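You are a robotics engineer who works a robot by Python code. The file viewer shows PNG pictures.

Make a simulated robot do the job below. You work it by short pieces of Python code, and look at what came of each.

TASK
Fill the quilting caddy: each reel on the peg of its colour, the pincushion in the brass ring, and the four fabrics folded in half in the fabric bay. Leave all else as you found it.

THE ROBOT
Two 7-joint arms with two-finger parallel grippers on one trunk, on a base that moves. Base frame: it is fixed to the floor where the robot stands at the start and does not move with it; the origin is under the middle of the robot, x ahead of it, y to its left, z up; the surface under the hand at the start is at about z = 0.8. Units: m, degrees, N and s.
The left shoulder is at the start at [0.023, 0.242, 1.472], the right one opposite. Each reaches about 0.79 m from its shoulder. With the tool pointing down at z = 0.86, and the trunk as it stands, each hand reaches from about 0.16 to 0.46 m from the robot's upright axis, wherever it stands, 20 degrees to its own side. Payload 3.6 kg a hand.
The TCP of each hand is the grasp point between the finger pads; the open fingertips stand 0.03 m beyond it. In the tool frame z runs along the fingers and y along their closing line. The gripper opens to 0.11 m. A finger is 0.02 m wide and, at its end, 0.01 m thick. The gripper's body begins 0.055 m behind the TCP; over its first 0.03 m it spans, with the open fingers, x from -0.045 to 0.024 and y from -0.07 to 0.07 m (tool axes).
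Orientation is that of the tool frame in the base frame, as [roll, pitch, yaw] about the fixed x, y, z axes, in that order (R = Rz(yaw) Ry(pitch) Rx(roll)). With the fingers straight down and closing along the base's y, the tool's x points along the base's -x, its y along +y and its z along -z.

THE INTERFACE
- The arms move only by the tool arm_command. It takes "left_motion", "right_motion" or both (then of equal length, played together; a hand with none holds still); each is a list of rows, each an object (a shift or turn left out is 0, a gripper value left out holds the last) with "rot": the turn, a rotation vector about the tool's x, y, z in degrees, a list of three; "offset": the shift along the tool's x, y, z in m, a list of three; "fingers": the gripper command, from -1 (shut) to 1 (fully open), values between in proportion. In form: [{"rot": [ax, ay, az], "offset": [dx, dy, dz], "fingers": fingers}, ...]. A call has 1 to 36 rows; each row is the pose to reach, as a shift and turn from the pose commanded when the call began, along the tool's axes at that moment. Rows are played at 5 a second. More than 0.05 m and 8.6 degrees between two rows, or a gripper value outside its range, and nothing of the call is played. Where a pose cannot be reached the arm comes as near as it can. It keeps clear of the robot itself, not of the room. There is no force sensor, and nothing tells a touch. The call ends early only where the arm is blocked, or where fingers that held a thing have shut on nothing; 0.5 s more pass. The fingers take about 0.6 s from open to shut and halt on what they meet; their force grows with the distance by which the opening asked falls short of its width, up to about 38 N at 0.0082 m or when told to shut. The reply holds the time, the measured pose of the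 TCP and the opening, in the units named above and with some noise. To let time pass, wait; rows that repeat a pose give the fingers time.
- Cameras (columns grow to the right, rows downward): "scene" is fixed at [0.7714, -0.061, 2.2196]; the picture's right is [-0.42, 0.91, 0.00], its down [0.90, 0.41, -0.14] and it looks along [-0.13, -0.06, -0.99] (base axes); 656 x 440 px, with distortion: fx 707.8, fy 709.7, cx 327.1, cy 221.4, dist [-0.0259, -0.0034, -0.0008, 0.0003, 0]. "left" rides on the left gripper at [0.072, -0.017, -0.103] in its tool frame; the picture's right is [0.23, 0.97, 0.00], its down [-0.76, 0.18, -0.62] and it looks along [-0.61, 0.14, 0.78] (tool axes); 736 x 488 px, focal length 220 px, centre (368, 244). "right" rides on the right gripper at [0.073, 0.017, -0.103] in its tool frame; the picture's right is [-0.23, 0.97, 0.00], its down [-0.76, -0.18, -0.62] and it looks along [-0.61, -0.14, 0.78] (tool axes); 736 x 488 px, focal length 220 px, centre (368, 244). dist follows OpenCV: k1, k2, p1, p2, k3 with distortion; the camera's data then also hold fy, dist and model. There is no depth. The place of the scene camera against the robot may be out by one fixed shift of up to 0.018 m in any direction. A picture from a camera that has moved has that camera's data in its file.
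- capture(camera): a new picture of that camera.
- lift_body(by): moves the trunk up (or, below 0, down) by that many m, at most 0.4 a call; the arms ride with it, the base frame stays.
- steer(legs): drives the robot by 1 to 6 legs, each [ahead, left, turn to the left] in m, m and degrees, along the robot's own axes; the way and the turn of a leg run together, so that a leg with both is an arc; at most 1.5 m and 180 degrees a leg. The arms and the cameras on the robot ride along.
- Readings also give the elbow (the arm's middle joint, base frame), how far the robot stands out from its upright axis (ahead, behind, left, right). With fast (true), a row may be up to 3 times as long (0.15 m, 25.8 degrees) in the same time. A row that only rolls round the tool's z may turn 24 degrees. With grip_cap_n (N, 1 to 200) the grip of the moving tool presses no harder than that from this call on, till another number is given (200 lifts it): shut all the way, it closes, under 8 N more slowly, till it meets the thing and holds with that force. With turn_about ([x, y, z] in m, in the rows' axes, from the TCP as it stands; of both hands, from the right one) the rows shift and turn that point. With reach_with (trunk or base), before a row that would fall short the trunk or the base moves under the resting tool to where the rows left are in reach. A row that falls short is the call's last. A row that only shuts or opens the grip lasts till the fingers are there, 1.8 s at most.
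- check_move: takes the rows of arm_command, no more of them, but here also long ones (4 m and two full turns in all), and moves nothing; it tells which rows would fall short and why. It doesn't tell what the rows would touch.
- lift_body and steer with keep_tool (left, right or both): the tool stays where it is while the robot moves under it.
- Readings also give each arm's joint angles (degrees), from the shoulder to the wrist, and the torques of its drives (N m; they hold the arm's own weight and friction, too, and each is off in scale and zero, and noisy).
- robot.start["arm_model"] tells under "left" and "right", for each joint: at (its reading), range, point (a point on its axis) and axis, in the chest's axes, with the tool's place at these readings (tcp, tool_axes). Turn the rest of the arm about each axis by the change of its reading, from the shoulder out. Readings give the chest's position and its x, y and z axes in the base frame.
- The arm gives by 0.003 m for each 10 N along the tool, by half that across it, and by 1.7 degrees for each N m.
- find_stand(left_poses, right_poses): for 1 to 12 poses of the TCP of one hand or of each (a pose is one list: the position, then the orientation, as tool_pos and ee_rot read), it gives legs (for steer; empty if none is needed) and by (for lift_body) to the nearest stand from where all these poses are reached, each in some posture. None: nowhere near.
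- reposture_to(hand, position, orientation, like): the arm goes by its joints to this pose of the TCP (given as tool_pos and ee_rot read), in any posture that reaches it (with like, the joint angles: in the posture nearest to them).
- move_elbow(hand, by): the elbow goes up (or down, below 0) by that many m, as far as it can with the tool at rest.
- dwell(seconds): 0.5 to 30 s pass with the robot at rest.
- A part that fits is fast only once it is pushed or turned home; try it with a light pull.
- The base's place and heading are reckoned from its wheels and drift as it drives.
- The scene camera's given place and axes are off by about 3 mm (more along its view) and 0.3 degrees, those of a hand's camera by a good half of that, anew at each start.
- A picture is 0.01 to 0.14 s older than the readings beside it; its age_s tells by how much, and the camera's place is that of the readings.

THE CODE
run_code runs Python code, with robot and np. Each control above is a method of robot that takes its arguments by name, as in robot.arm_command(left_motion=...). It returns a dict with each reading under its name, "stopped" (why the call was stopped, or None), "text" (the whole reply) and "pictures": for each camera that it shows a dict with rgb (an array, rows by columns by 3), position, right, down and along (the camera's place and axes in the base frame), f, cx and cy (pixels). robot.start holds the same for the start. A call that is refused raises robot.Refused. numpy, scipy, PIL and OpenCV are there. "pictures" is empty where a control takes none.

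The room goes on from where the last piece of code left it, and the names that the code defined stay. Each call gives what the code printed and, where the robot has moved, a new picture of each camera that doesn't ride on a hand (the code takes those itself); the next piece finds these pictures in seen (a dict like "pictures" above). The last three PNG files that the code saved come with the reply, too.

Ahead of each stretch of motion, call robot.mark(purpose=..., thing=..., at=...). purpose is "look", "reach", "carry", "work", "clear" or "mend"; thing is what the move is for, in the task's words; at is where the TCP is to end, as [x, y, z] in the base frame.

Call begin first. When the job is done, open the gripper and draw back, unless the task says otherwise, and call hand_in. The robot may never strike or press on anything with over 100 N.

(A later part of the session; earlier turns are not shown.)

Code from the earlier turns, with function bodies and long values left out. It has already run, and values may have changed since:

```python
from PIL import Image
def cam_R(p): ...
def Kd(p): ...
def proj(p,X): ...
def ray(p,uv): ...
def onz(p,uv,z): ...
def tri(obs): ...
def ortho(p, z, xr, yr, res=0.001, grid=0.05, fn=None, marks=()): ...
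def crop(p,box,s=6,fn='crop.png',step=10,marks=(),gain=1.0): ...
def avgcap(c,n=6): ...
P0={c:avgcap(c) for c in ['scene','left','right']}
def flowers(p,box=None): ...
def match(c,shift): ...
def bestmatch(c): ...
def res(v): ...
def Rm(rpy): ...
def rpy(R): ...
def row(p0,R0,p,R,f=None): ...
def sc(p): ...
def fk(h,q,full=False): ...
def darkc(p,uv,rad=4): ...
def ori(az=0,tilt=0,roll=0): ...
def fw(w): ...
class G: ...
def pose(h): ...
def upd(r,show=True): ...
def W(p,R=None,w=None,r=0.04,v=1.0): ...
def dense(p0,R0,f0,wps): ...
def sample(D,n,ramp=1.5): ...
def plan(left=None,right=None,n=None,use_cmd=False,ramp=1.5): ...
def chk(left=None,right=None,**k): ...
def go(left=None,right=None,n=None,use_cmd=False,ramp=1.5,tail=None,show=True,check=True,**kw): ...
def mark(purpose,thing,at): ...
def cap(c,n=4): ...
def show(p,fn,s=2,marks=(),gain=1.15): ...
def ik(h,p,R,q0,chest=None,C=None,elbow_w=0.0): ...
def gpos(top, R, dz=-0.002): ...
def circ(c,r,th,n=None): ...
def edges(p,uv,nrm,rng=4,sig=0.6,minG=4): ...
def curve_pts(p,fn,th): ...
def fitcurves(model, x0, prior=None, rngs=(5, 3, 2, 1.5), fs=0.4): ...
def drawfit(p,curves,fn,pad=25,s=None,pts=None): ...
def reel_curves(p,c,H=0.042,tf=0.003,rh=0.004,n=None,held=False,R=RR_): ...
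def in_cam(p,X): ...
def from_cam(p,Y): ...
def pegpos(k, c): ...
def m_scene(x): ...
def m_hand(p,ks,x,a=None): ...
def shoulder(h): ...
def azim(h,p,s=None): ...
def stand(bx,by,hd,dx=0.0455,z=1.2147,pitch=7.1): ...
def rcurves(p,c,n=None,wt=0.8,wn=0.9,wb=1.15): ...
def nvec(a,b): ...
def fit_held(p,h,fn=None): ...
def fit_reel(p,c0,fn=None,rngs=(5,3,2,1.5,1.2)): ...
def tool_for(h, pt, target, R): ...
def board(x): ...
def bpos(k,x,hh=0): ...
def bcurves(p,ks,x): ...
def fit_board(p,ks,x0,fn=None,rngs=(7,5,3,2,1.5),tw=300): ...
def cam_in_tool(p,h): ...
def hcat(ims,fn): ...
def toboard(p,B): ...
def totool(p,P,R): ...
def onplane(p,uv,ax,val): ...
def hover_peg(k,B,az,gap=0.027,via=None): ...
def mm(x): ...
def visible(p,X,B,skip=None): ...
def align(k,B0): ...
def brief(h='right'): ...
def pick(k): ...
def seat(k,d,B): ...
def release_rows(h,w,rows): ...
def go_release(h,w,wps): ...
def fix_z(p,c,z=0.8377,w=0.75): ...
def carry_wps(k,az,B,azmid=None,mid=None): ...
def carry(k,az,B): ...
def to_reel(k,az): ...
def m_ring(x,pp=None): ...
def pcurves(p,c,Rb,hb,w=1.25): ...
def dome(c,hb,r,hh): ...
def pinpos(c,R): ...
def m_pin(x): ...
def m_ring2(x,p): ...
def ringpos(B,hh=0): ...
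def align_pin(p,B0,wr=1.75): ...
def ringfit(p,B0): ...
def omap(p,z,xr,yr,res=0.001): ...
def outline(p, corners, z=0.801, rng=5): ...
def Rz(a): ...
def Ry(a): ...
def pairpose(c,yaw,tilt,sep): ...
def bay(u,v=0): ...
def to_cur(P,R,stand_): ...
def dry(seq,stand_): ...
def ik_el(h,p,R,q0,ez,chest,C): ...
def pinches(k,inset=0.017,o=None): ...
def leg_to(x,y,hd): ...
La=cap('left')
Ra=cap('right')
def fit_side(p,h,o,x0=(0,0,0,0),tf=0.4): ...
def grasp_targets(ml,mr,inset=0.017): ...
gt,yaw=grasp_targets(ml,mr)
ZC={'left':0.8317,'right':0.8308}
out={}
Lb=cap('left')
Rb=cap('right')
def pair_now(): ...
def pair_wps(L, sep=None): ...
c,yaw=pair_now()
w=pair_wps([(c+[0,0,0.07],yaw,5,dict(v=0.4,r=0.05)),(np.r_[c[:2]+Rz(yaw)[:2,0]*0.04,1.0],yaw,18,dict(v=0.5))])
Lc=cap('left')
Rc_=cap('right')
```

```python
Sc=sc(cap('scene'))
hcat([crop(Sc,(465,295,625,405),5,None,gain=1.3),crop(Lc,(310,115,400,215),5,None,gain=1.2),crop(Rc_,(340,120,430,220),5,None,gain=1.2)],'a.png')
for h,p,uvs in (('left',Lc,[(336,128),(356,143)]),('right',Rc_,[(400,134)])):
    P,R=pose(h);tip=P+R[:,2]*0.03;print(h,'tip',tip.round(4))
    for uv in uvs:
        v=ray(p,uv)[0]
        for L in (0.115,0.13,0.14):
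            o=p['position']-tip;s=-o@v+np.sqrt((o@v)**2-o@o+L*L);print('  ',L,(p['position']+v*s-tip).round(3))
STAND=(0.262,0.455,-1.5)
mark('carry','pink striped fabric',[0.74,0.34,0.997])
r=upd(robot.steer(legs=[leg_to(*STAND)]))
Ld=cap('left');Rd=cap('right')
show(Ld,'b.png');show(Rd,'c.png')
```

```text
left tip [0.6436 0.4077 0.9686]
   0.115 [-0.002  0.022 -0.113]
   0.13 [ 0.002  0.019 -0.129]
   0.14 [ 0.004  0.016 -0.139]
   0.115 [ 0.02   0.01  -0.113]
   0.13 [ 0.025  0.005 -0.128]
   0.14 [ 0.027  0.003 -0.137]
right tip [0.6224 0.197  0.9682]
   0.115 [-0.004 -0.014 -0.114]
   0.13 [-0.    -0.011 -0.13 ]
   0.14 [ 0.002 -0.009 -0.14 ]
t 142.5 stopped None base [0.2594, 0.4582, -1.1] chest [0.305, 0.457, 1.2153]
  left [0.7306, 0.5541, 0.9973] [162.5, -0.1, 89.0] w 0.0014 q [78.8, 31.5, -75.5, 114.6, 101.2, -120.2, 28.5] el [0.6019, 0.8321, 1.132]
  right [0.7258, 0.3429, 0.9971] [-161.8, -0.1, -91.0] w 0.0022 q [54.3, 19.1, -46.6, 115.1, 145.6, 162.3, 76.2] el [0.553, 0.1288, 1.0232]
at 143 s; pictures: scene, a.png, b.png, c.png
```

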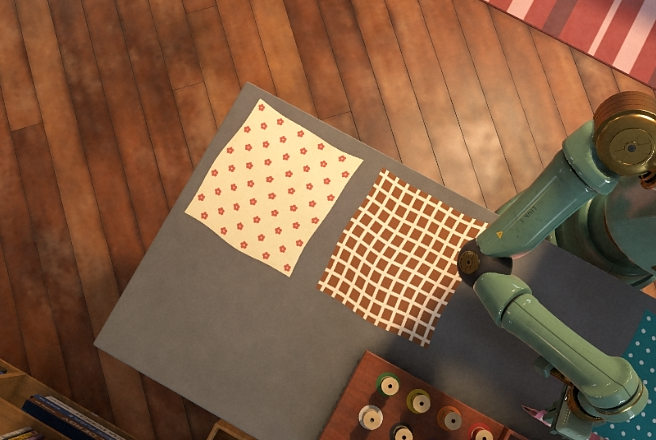

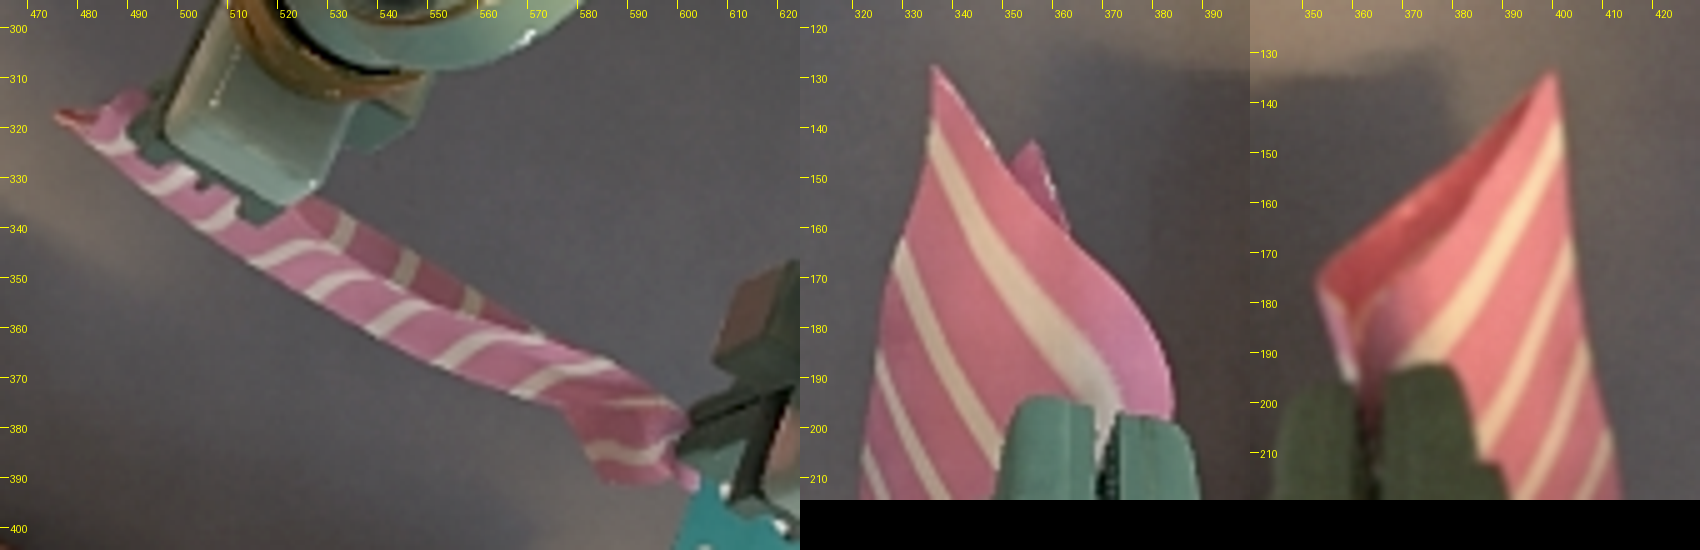

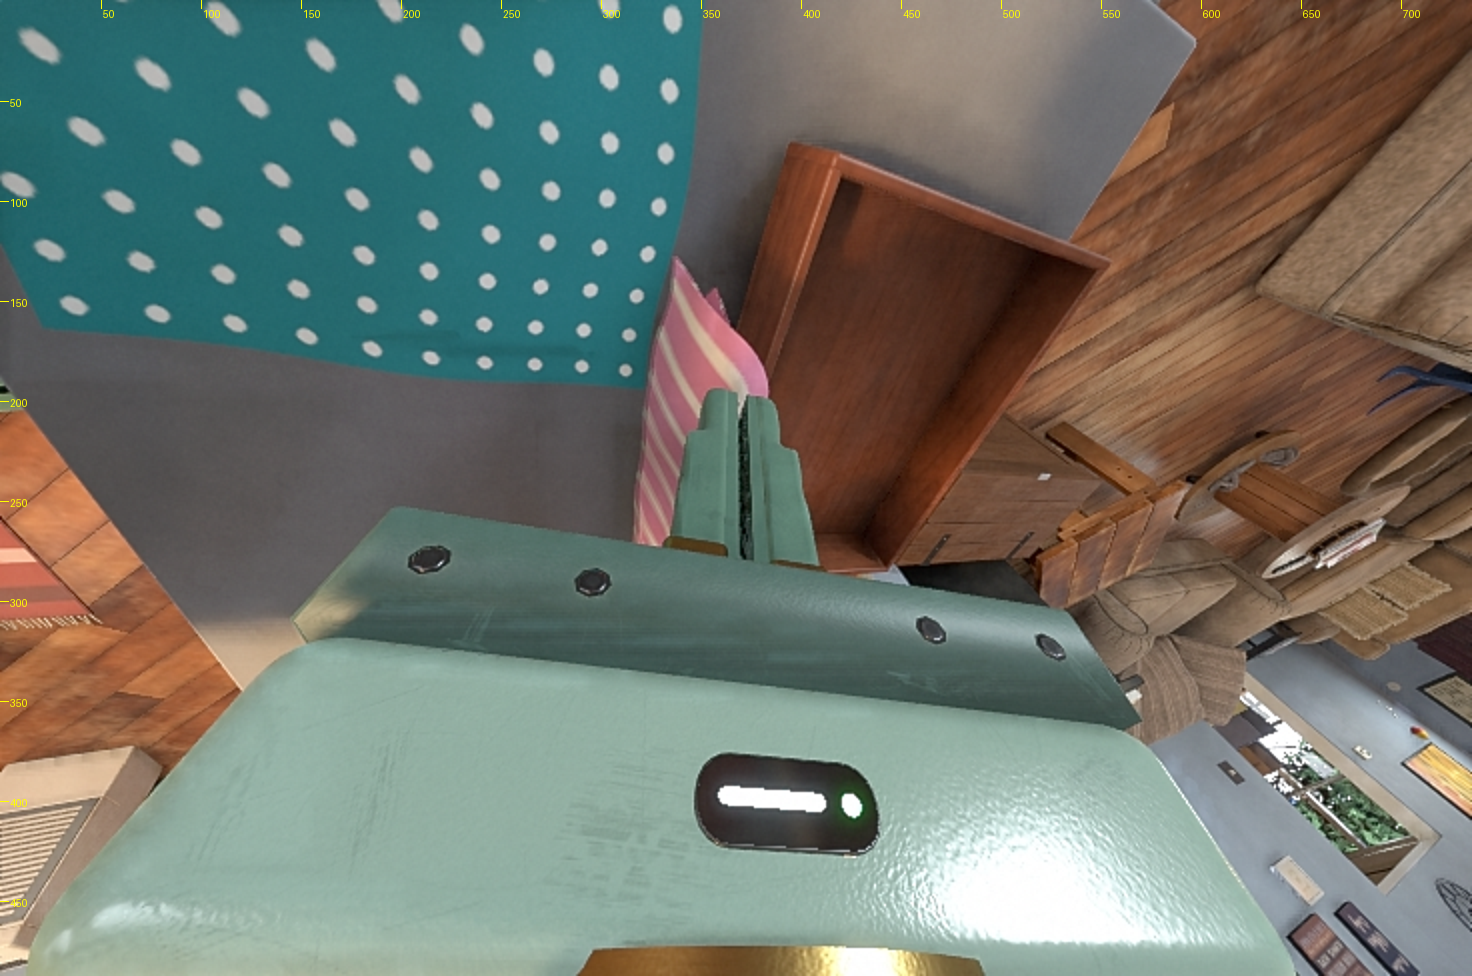

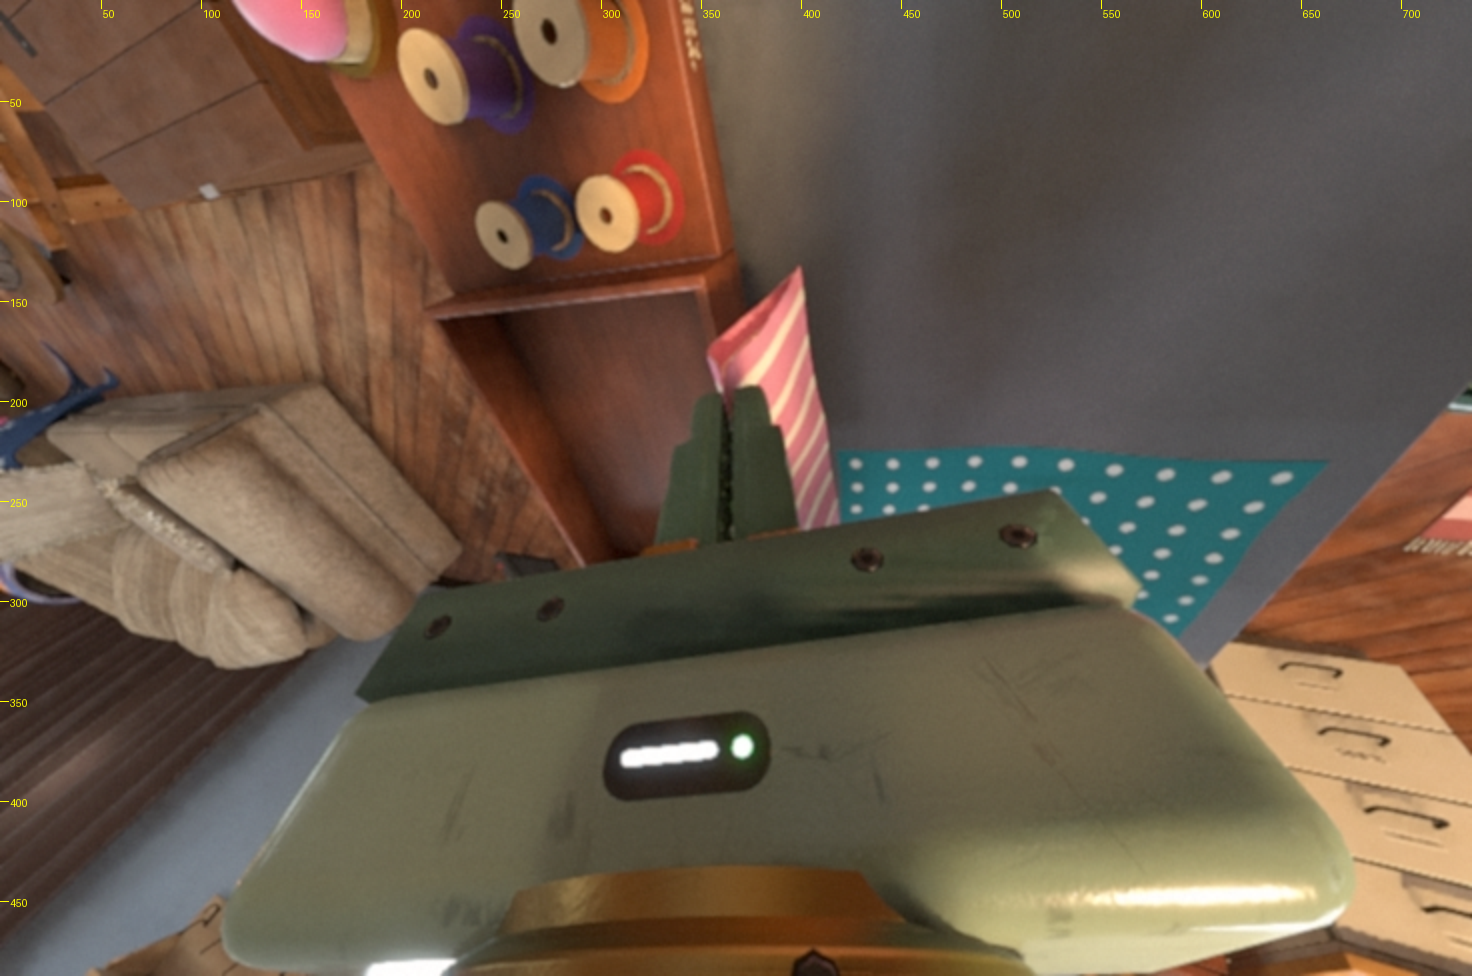

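```python
BX,BY=0.1105,0.1605  # outer half sizes
def baypts(x):
    R=Rz(x[3]*573);c=np.array(x[:3]);return lambda u,v,z=0: c+np.c_[u,v,np.zeros(len(u))+z]@R.T
def bay_model(p,h,x):
    f=baypts(x);o=np.ones(1);s=1 if h=='left' else -1;w=0.006
    one=lambda t:np.ones(len(t))
    return [(p,lambda t:f(t,s*BY*one(t)),np.linspace(-BX+.01,BX-.01,30)),(p,lambda t:f(t,s*(BY-w)*one(t)),np.linspace(-BX+.01,BX-.01,30)),
            (p,lambda t:f(BX*one(t),s*t),np.linspace(-0.02,BY-.01,30)),(p,lambda t:f(-(BX-w)*one(t),s*t),np.linspace(0.1,BY-.01,15))]
cl_=onz(Ld,[(418,77),(555,131)],0.860);cr_=onz(Rd,[(354,138),(213,155)],0.853);print(cl_.round(4),cr_.round(4))
cc=np.r_[cl_,cr_].mean(0);dv=cl_.mean(0)-cr_.mean(0);print(cc,np.degrees(np.arctan2(-dv[0],dv[1])),np.linalg.norm(dv[:2]))
BAYC=cc[:2].copy();BAYYAW=float(np.degrees(np.arctan2(-dv[0],dv[1])))
def tipc(u,ztip,tilt,v=0):
    # centre of the two TCPs for fingertips at u along the bay and height ztip
    return np.r_[bay(u-0.03*np.sin(np.radians(tilt)),v),ztip+0.03*np.cos(np.radians(tilt))]
FL=0.808
for u,tl in [(0.08,25),(0.09,30),(0.1,35)]:
    w=pair_wps([(tipc(-0.11,1.005,20),BAYYAW,20,dict(r=0.06)),(tipc(u-0.03,1.0,tl),BAYYAW,tl,dict(r=0.03)),(tipc(u,FL+0.135,tl),BAYYAW,tl,dict(r=0.0)),(tipc(-0.05,FL+0.008,18),BAYYAW,18,dict())]);chk(**w)
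```

```text
[[0.8066 0.6318 0.86  ]
 [1.0273 0.6167 0.86  ]] [[0.7838 0.3244 0.853 ]
 [1.0046 0.311  0.853 ]]
[0.90557576 0.47098267 0.8565    ] -4.243464141161844 0.3073870441423038
12 rows: every row is in reach
12 rows: every row is in reach
13 rows: every row is in reach
at 143 s; pictures: scene
```

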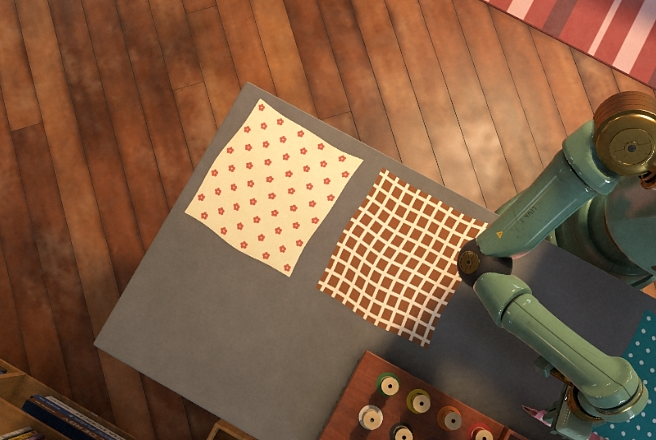

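```python
G.sep=0.209
w=pair_wps([(tipc(-0.12,1.003,20),BAYYAW,20,dict(r=0.04,v=0.6)),(tipc(0.03,1.0,25),BAYYAW,25,dict(r=0.05,v=0.6)),(tipc(0.075,FL+0.14,25),BAYYAW,25,dict(v=0.35))])
mark('carry','pink striped fabric',w['right'][-1]['p'])
go(**w)
Le=cap('left');Re=cap('right')
show(Le,'a.png');show(Re,'b.png')
```

```text
t 147.3 stopped None base [0.2593, 0.458, -1.1] chest [0.3059, 0.4576, 1.2151]
  left [0.9756, 0.5709, 0.9754] [154.8, 0.1, 85.6] w 0.0014 q [81.5, 7.4, -63.6, 42.4, 74.6, -85.1, -36.7] el [0.6351, 0.7061, 1.1409]
  right [0.9603, 0.363, 0.9745] [-155.1, -0.1, -94.3] w 0.0022 q [71.1, -13.2, -12.5, 39.4, 147.2, 96.9, 81.9] el [0.6062, 0.2871, 1.1059]
   ["left joints allow a turn about the tool's z of: [130.0, -210.0]", "right joints allow a turn about the tool's z of: [90.0, -260.0]"]
at 148 s; pictures: scene, a.png, b.png
```

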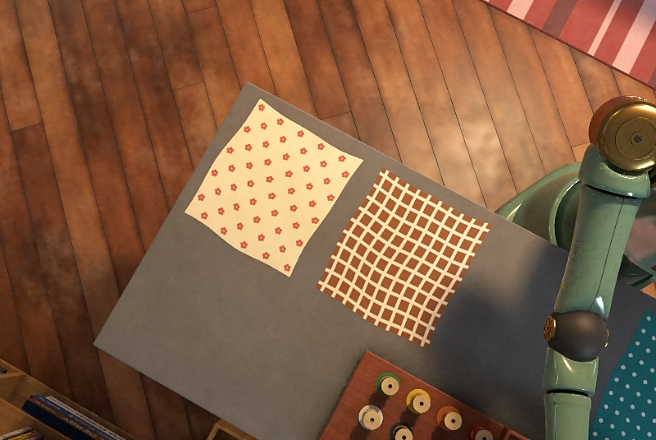

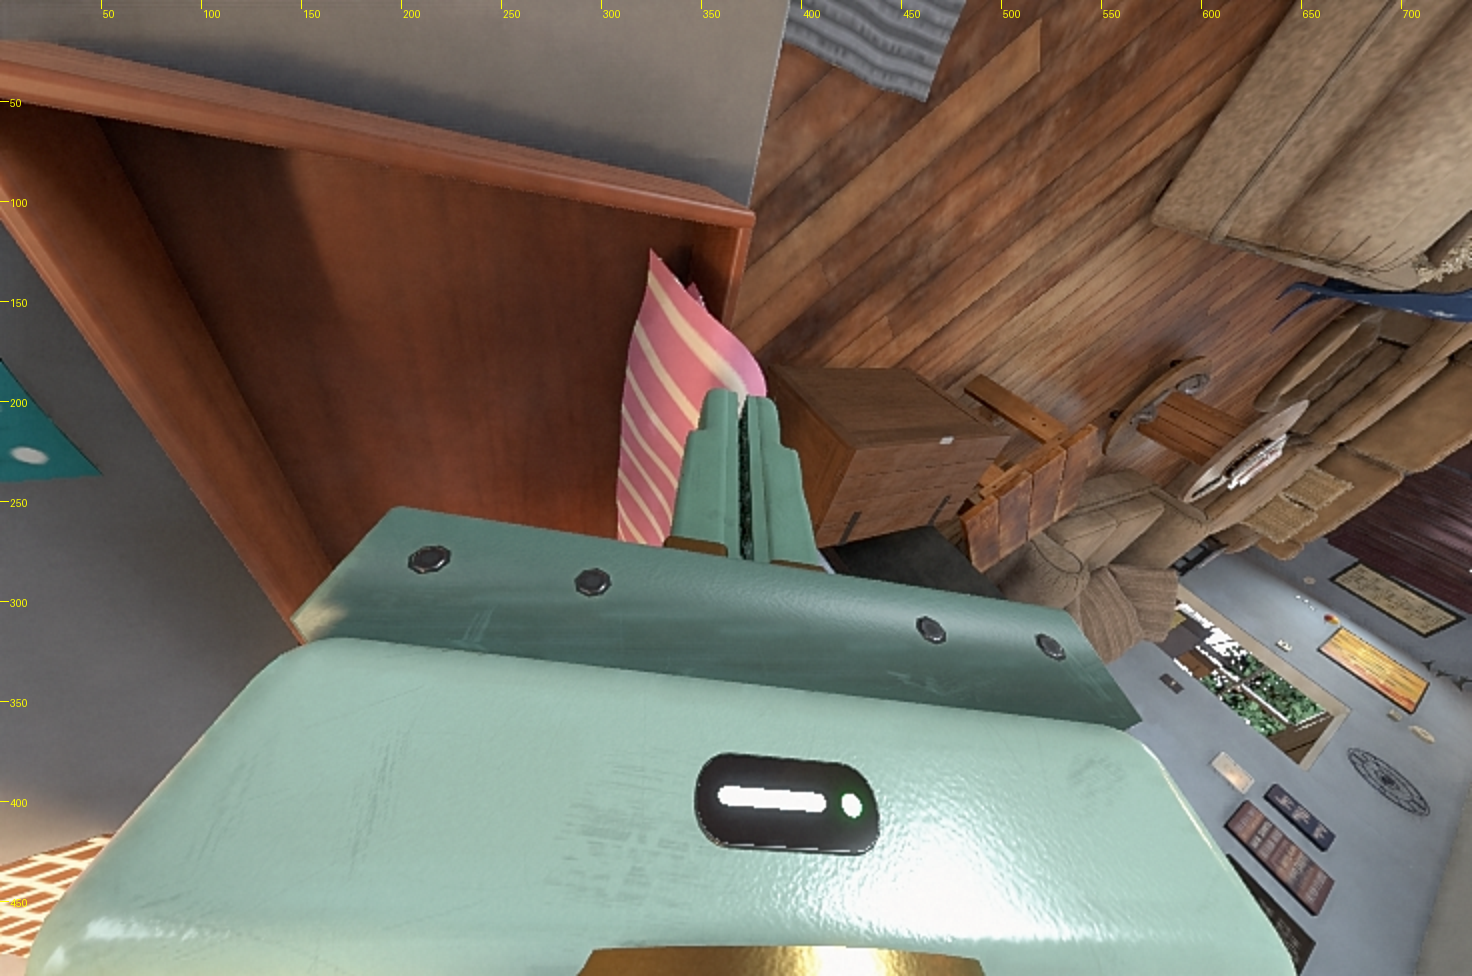

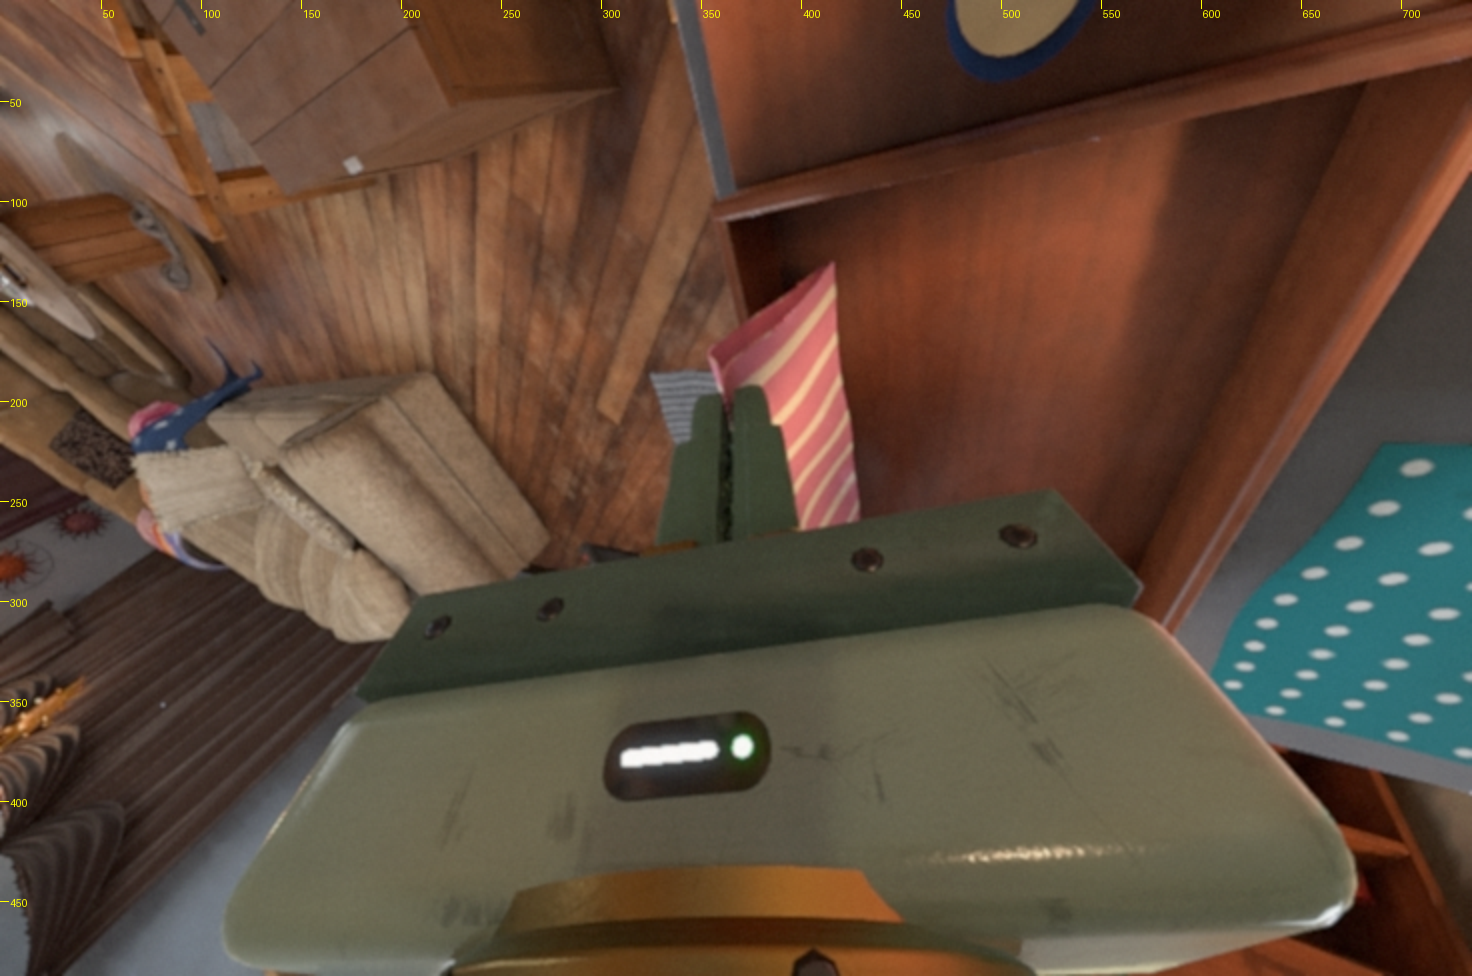

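```python
w=pair_wps([(tipc(0.072,FL+0.122,25),BAYYAW,25,dict(r=0.012,v=0.3)),(tipc(0.04,FL+0.103,24),BAYYAW,24,dict(r=0.015,v=0.3)),(tipc(0.01,FL+0.075,22),BAYYAW,22,dict(v=0.3))])
mark('work','pink striped fabric',tipc(-0.05,FL+0.008,18,-0.105))
go(**w,show=False);brief('left');brief()
Lf=cap('left');Rf=cap('right')
hcat([crop(Lf,(100,40,560,320),2,None,step=20,gain=1.3),crop(Rf,(180,40,640,320),2,None,step=20,gain=1.3)],'a.png')
```

```text
t 149.7 left [0.9123, 0.575, 0.9106] [158.3, -0.3, 85.8] w 0.0014 q [71.1, 16.6, -66.0, 63.9, 73.5, -90.2, -23.5] el [0.6122, 0.756, 1.09] None [0.3057, 0.4574, 1.2156]
t 149.7 right [0.8974, 0.3667, 0.9106] [-158.0, -0.2, -94.3] w 0.0022 q [53.5, -9.9, -19.0, 61.9, 143.6, 107.6, 79.8] el [0.5609, 0.273, 1.0229] None [0.3057, 0.4574, 1.2156]
at 150 s; pictures: scene, a.png
```

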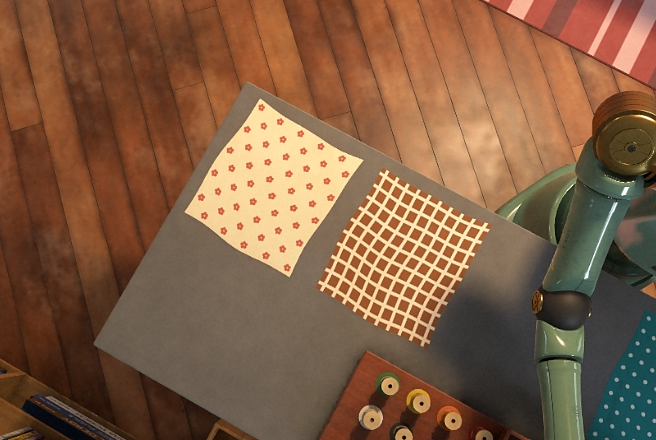

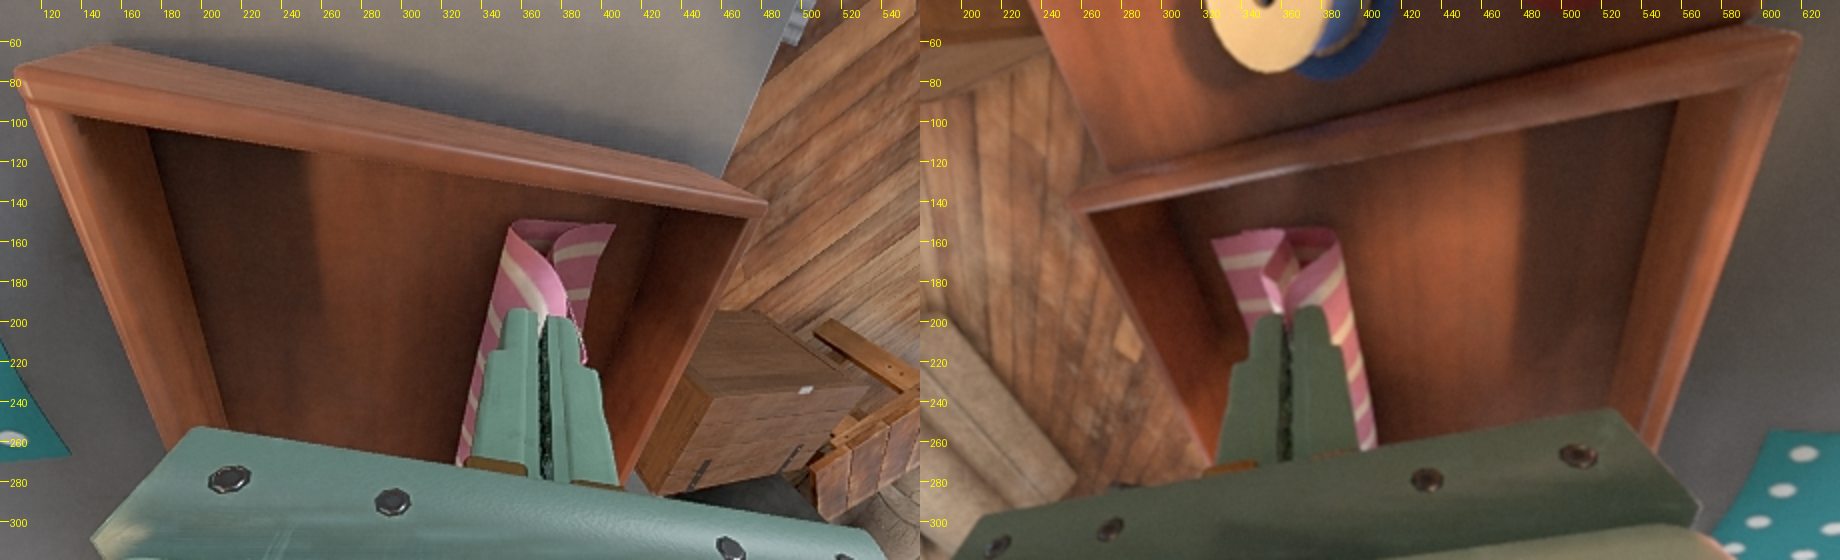

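```python
hcat([crop(Lf,(335,135,425,235),8,None,gain=1.4),crop(Rf,(310,140,420,240),8,None,gain=1.4)],'a.png')
def inbay(X): X=np.atleast_2d(X);return ((X[:,:2]-BAYC)@Rz(BAYYAW)[:2,:2]).round(4)
print(inbay(onz(Lf,[(407,151.5),(357,150)],0.810)),inbay(onz(Rf,[(325,159),(388,156)],0.804)))
```

```text
[[0.0767 0.1247]
 [0.0244 0.1203]] [[ 0.0887 -0.1146]
 [ 0.0195 -0.1108]]
at 150 s; pictures: a.png
```

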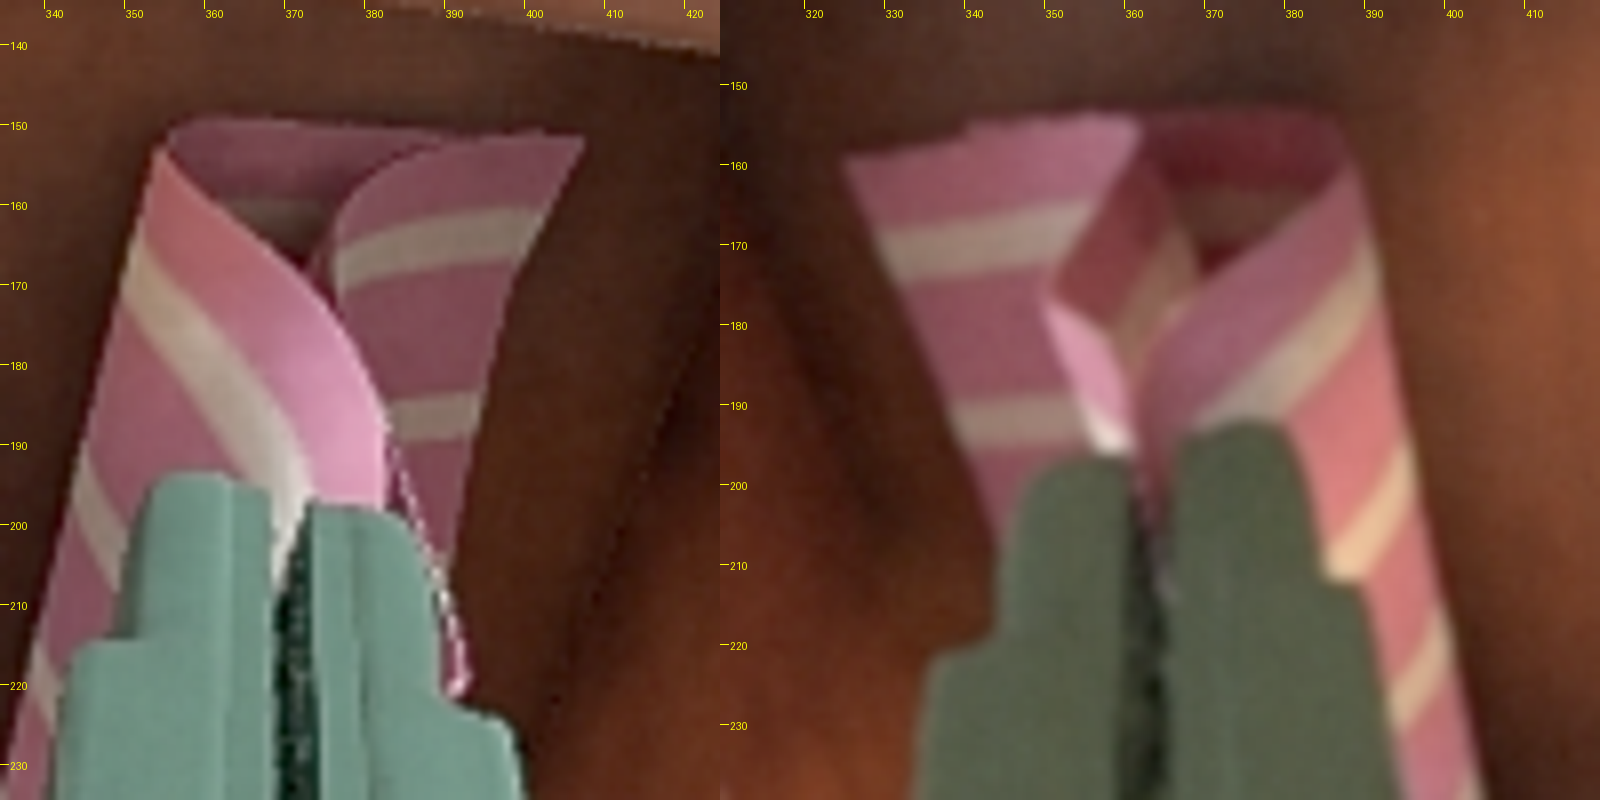

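```python
w=pair_wps([(tipc(-0.028,FL+0.042,20),BAYYAW,20,dict(r=0.02,v=0.35)),(tipc(-0.053,FL+0.010,18),BAYYAW,18,dict(v=0.25))])
go(**w,show=False);brief('left');brief()
Lg=cap('left');Rg_=cap('right')
hcat([crop(Lg,(200,90,660,340),2,None,step=20,gain=1.4),crop(Rg_,(80,90,540,340),2,None,step=20,gain=1.4)],'a.png')
```

```text
t 152.3 left [0.8508, 0.5795, 0.8472] [161.8, 0.4, 85.8] w 0.0014 q [62.5, 22.3, -68.4, 75.8, 71.3, -89.8, -16.7] el [0.5851, 0.786, 1.052] None [0.3058, 0.4578, 1.2147]
t 152.3 right [0.8346, 0.3716, 0.8464] [-161.7, 0.1, -94.3] w 0.0022 q [40.5, -8.1, -22.1, 73.2, 142.0, 110.3, 80.7] el [0.5131, 0.2661, 0.9711] None [0.3058, 0.4578, 1.2147]
at 152 s; pictures: scene, a.png
```

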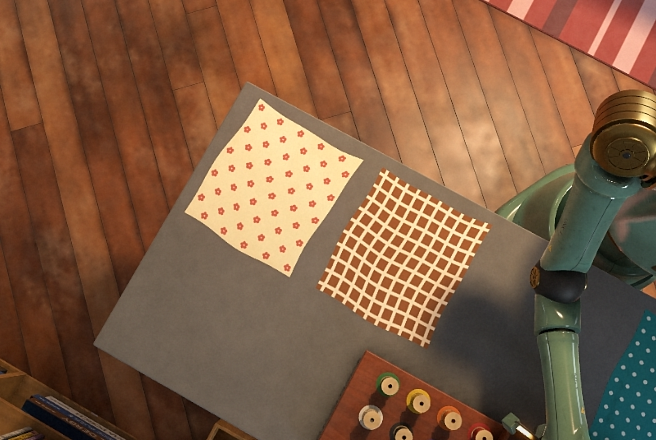

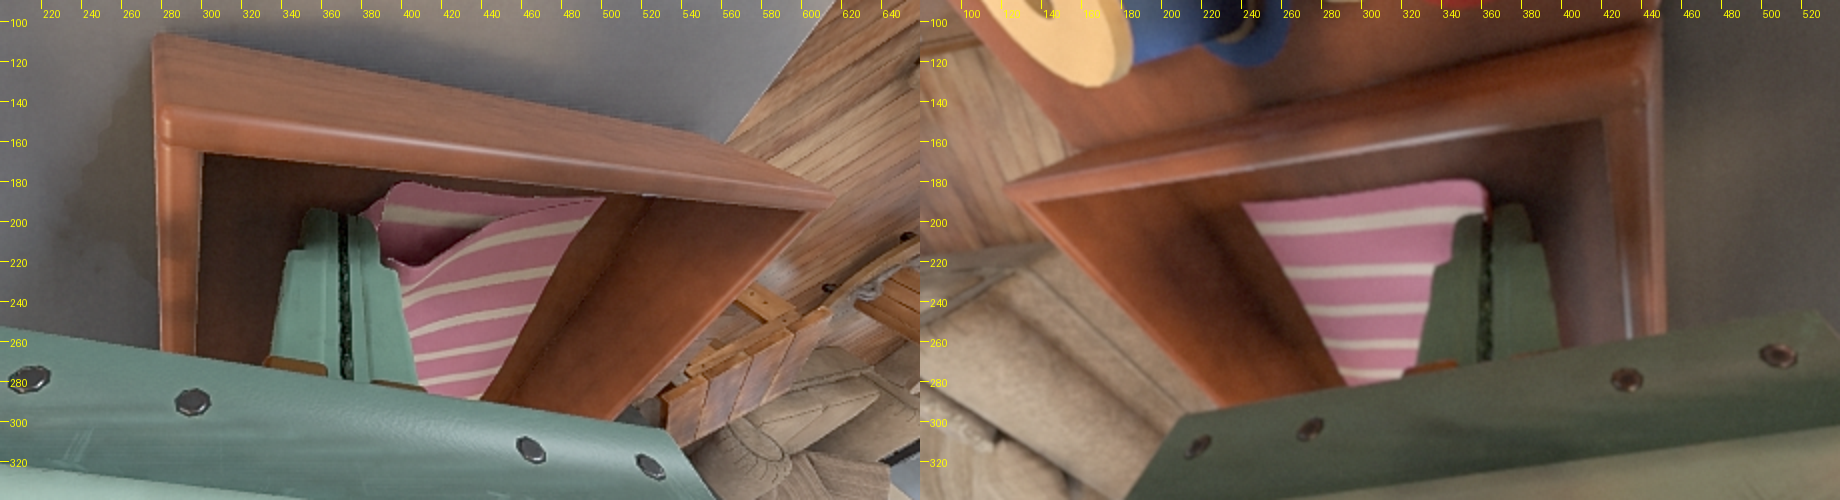

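```python
def release_pair(w_open,wps):
    for h in ('left','right'): G.f[h]=fw(w_open)
    out,ends=plan(**wps)
    for h in ('left','right'): out[h+'_motion']=[{'fingers':fw(w_open)}]+out[h+'_motion']
    t=robot.check_move(**out)['text']
    if 'fall short' in t: raise RuntimeError(t)
    r=robot.arm_command(**out)
    for h in ends: G.cmd[h]=ends[h][:2];G.f[h]=float(ends[h][2])
    upd(r,False);brief('left');brief()
w=pair_wps([(tipc(-0.062,FL+0.05,18),BAYYAW,18,dict(r=0.02,v=0.3)),(tipc(-0.085,FL+0.12,14),BAYYAW,14,dict(v=0.6))])
mark('clear','pink striped fabric',w['right'][-1]['p'])
release_pair(0.024,w)
Lh=cap('left');Rh=cap('right')
hcat([crop(Lh,(240,60,640,320),2,None,step=20,gain=1.4),crop(Rh,(100,60,500,320),2,None,step=20,gain=1.4)],'a.png')
```

```text
t 154.8 left [0.8211, 0.5824, 0.9574] [165.9, -0.2, 85.7] w 0.0245 q [72.2, 27.3, -67.0, 90.6, 92.9, -112.3, -0.8] el [0.6001, 0.812, 1.101] None [0.3058, 0.4577, 1.2149]
t 154.8 right [0.8066, 0.3728, 0.9572] [-166.1, 0.1, -94.1] w 0.0245 q [51.6, 1.0, -33.8, 87.5, 138.5, 147.4, 69.8] el [0.5559, 0.2208, 1.0069] None [0.3058, 0.4577, 1.2149]
at 155 s; pictures: scene, a.png
```

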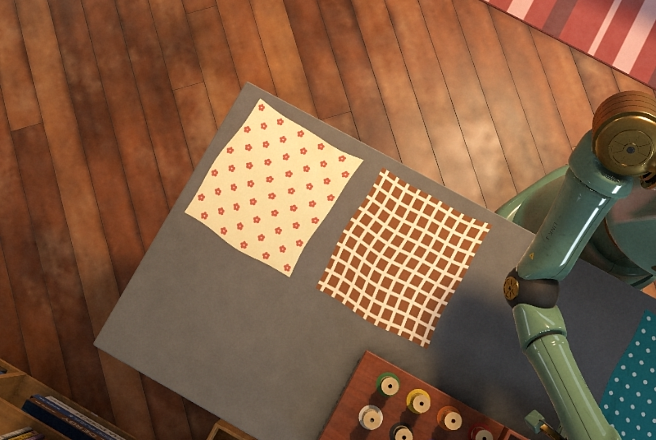

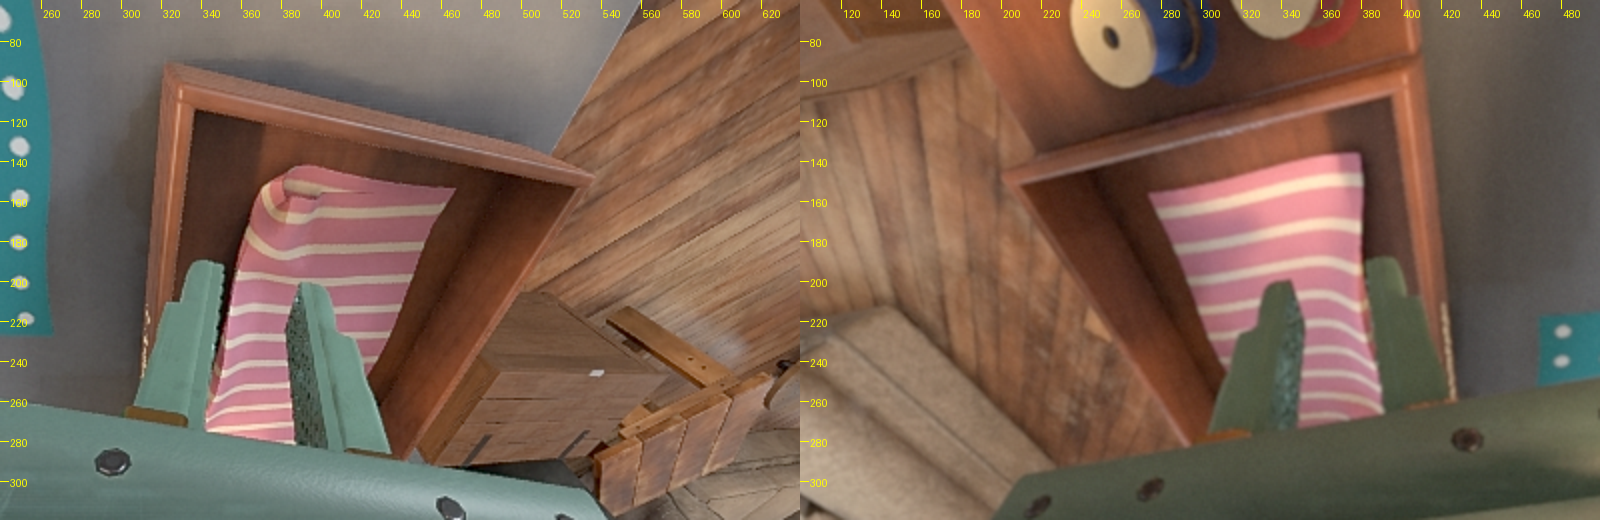

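```python
Lh=cap('left',8);Rh=cap('right',8)
hcat([crop(Lh,(345,130,475,230),8,None,gain=1.3),crop(Rh,(265,125,395,225),6,None,gain=1.3)],'a.png')
def bayview(p,z,fn=None,res=0.0005):
    q=dict(p);R=Rz(BAYYAW);q['position']=R.T@(p['position']-np.r_[BAYC,0])
    for k in ['right','down','along']: q[k]=R.T@p[k]
    ortho(q,z,(-0.125,0.125),(-0.175,0.175),res,fn='t0.png');I=Image.open('t0.png').copy();return I
hcat([bayview(Lh,0.811),bayview(Rh,0.805)],'b.png')
```

```text
at 155 s; pictures: a.png, t0.png, b.png
```

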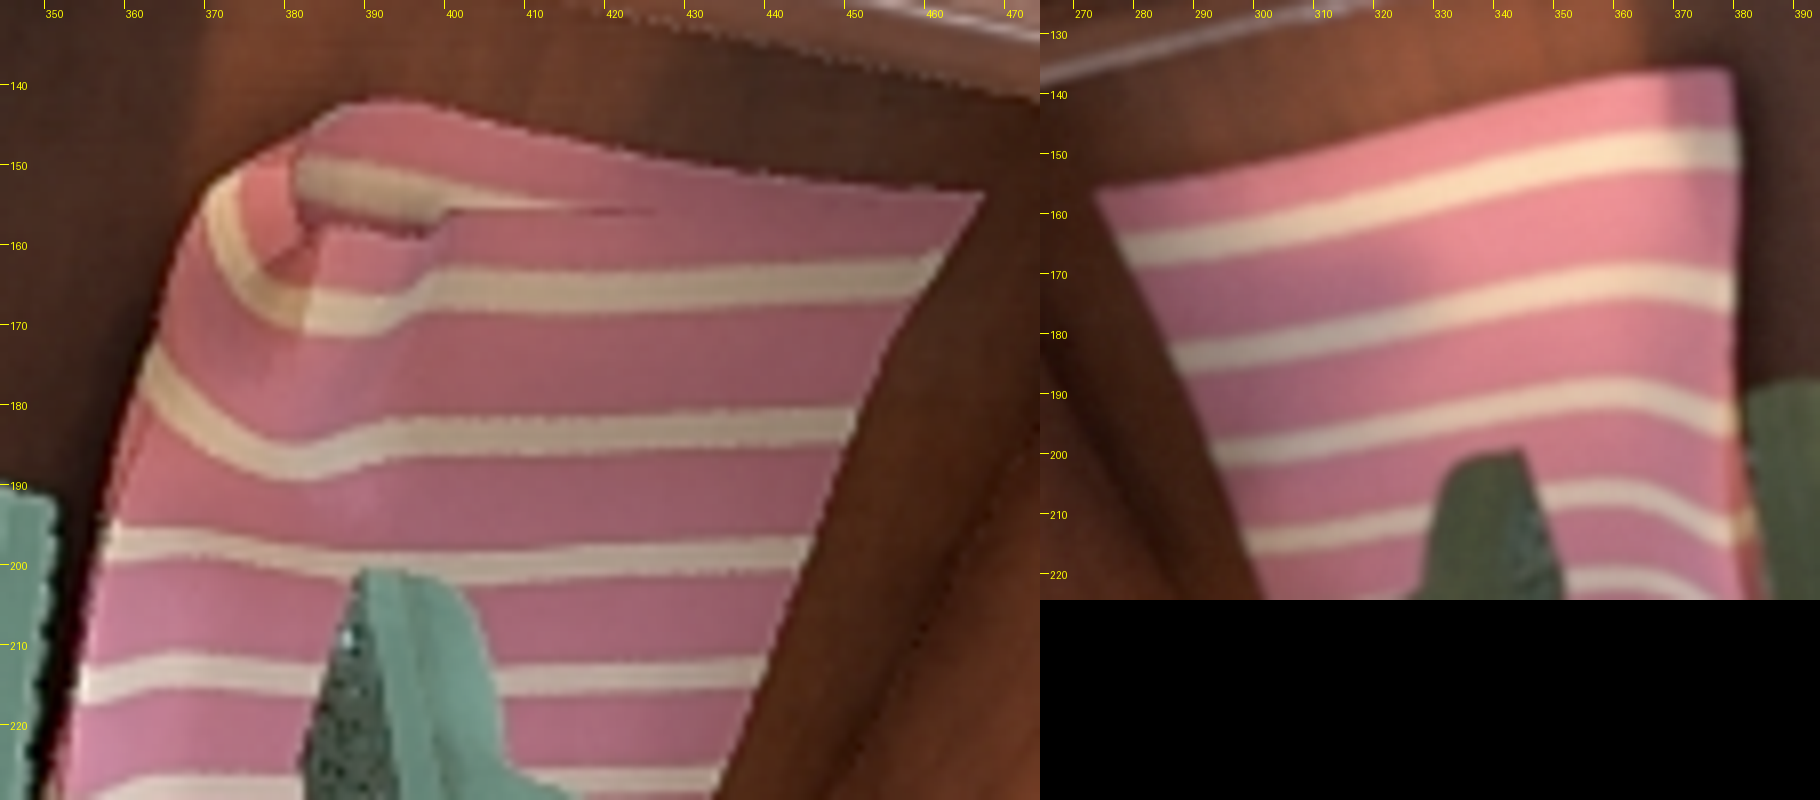

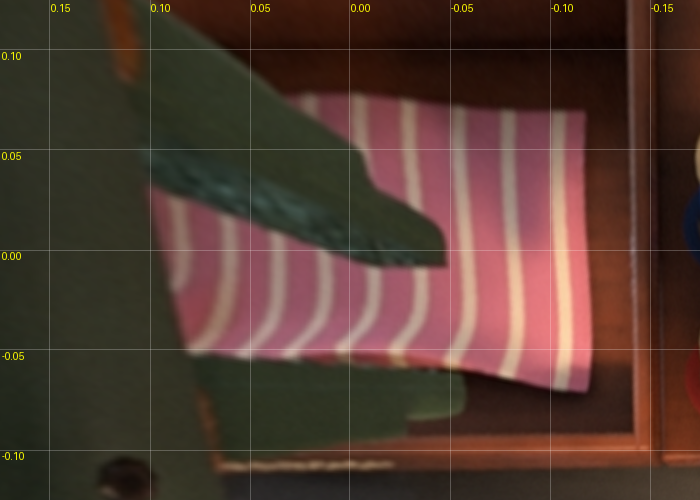

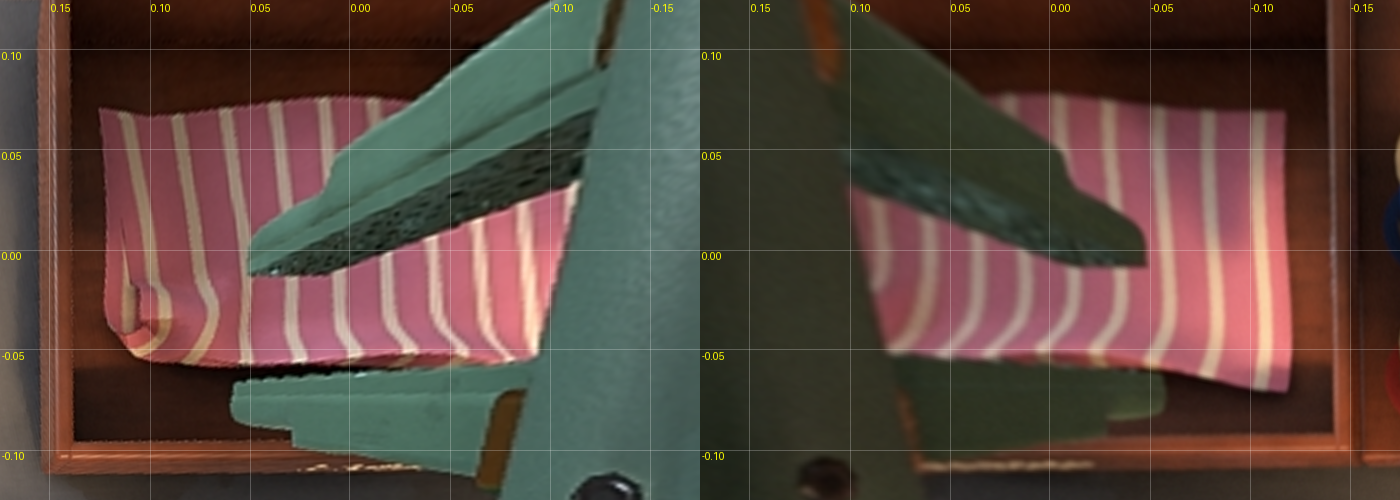

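```python
G.pics={'pink':(Lh,Rh)}
ortho(P0['left'],0.802,(0.42,0.80),(0.44,0.80),0.001,fn='t1.png');ortho(Ld,0.8016,(0.42,0.80),(0.44,0.80),0.001,fn='t2.png');ortho(Lh,0.8016,(0.42,0.80),(0.44,0.80),0.001,fn='t3.png');ortho(La,0.8016,(0.42,0.80),(0.44,0.80),0.001,fn='t4.png')
hcat([Image.open(f't{i}.png') for i in (1,2,3,4)],'a.png')
c=np.array([0.604,0.608]);yaw=-3.3;G.sep=0.211
L=[([0.72,0.53,0.95],-4,8,dict(r=0.06)),([*c,0.895],yaw,0,dict(r=0)),([*c,0.83],yaw,0,dict(r=0)),([*c,0.90],yaw,5,dict(r=.04)),([0.68,0.57,1.0],yaw,18,dict(r=.05)),(tipc(-0.13,1.003,20),BAYYAW,20,dict(r=.04)),(tipc(0.03,1.0,25),BAYYAW,25,dict(r=0.05)),(tipc(0.075,FL+0.14,25),BAYYAW,25,dict())]
chk(**pair_wps(L))
for h in ('left','right'):
    q=G.st[h+'_joint angles']
    for cc,yy,tt,o in L[:5]:
        q,e1,e2,el=ik(h,*pairpose(cc,yy,tt,G.sep)[h],q);print(h,q,e1,e2,el)
```

```text
21 rows: every row is in reach
left [  69.9   43.1  -70.3  112.3  103.1 -114.9    9.2] 0.0 0.0 [0.558 0.887 1.109]
left [  57.2   63.7  -72.5  129.9   98.  -104.6    5.2] 0.0 0.0 [0.467 0.963 1.115]
left [ 49.5  60.4 -74.6 122.6  85.4 -95.9  -1. ] 0.0 0.0 [0.462 0.953 1.086]
left [  56.    65.5  -72.   133.6   91.7 -102.     6.1] 0.0 0.0 [0.459 0.969 1.118]
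left [  72.4   57.2  -68.8  131.7  100.1 -112.4   14.5] 0.0 0.0 [0.515 0.943 1.142]
right [ 53.4   6.  -52.  100.4 145.5 161.   83.4] 0.0 0.0 [0.558 0.201 1.01 ]
right [ 44.5  -1.8 -64.1 103.  145.6 161.   98.6] 0.0 0.0 [0.52  0.247 0.973]
right [ 33.   -3.3 -59.8  96.4 144.4 145.  100.3] 0.0 0.0 [0.469 0.256 0.94 ]
right [ 45.9  -0.9 -67.3 106.  145.  158.9 102.9] 0.0 0.0 [0.525 0.243 0.977]
right [ 65.5   5.5 -66.3 110.6 152.6 161.  103.2] 0.0 0.0 [0.593 0.206 1.059]
at 155 s; pictures: scene, t3.png, t4.png, a.png
```

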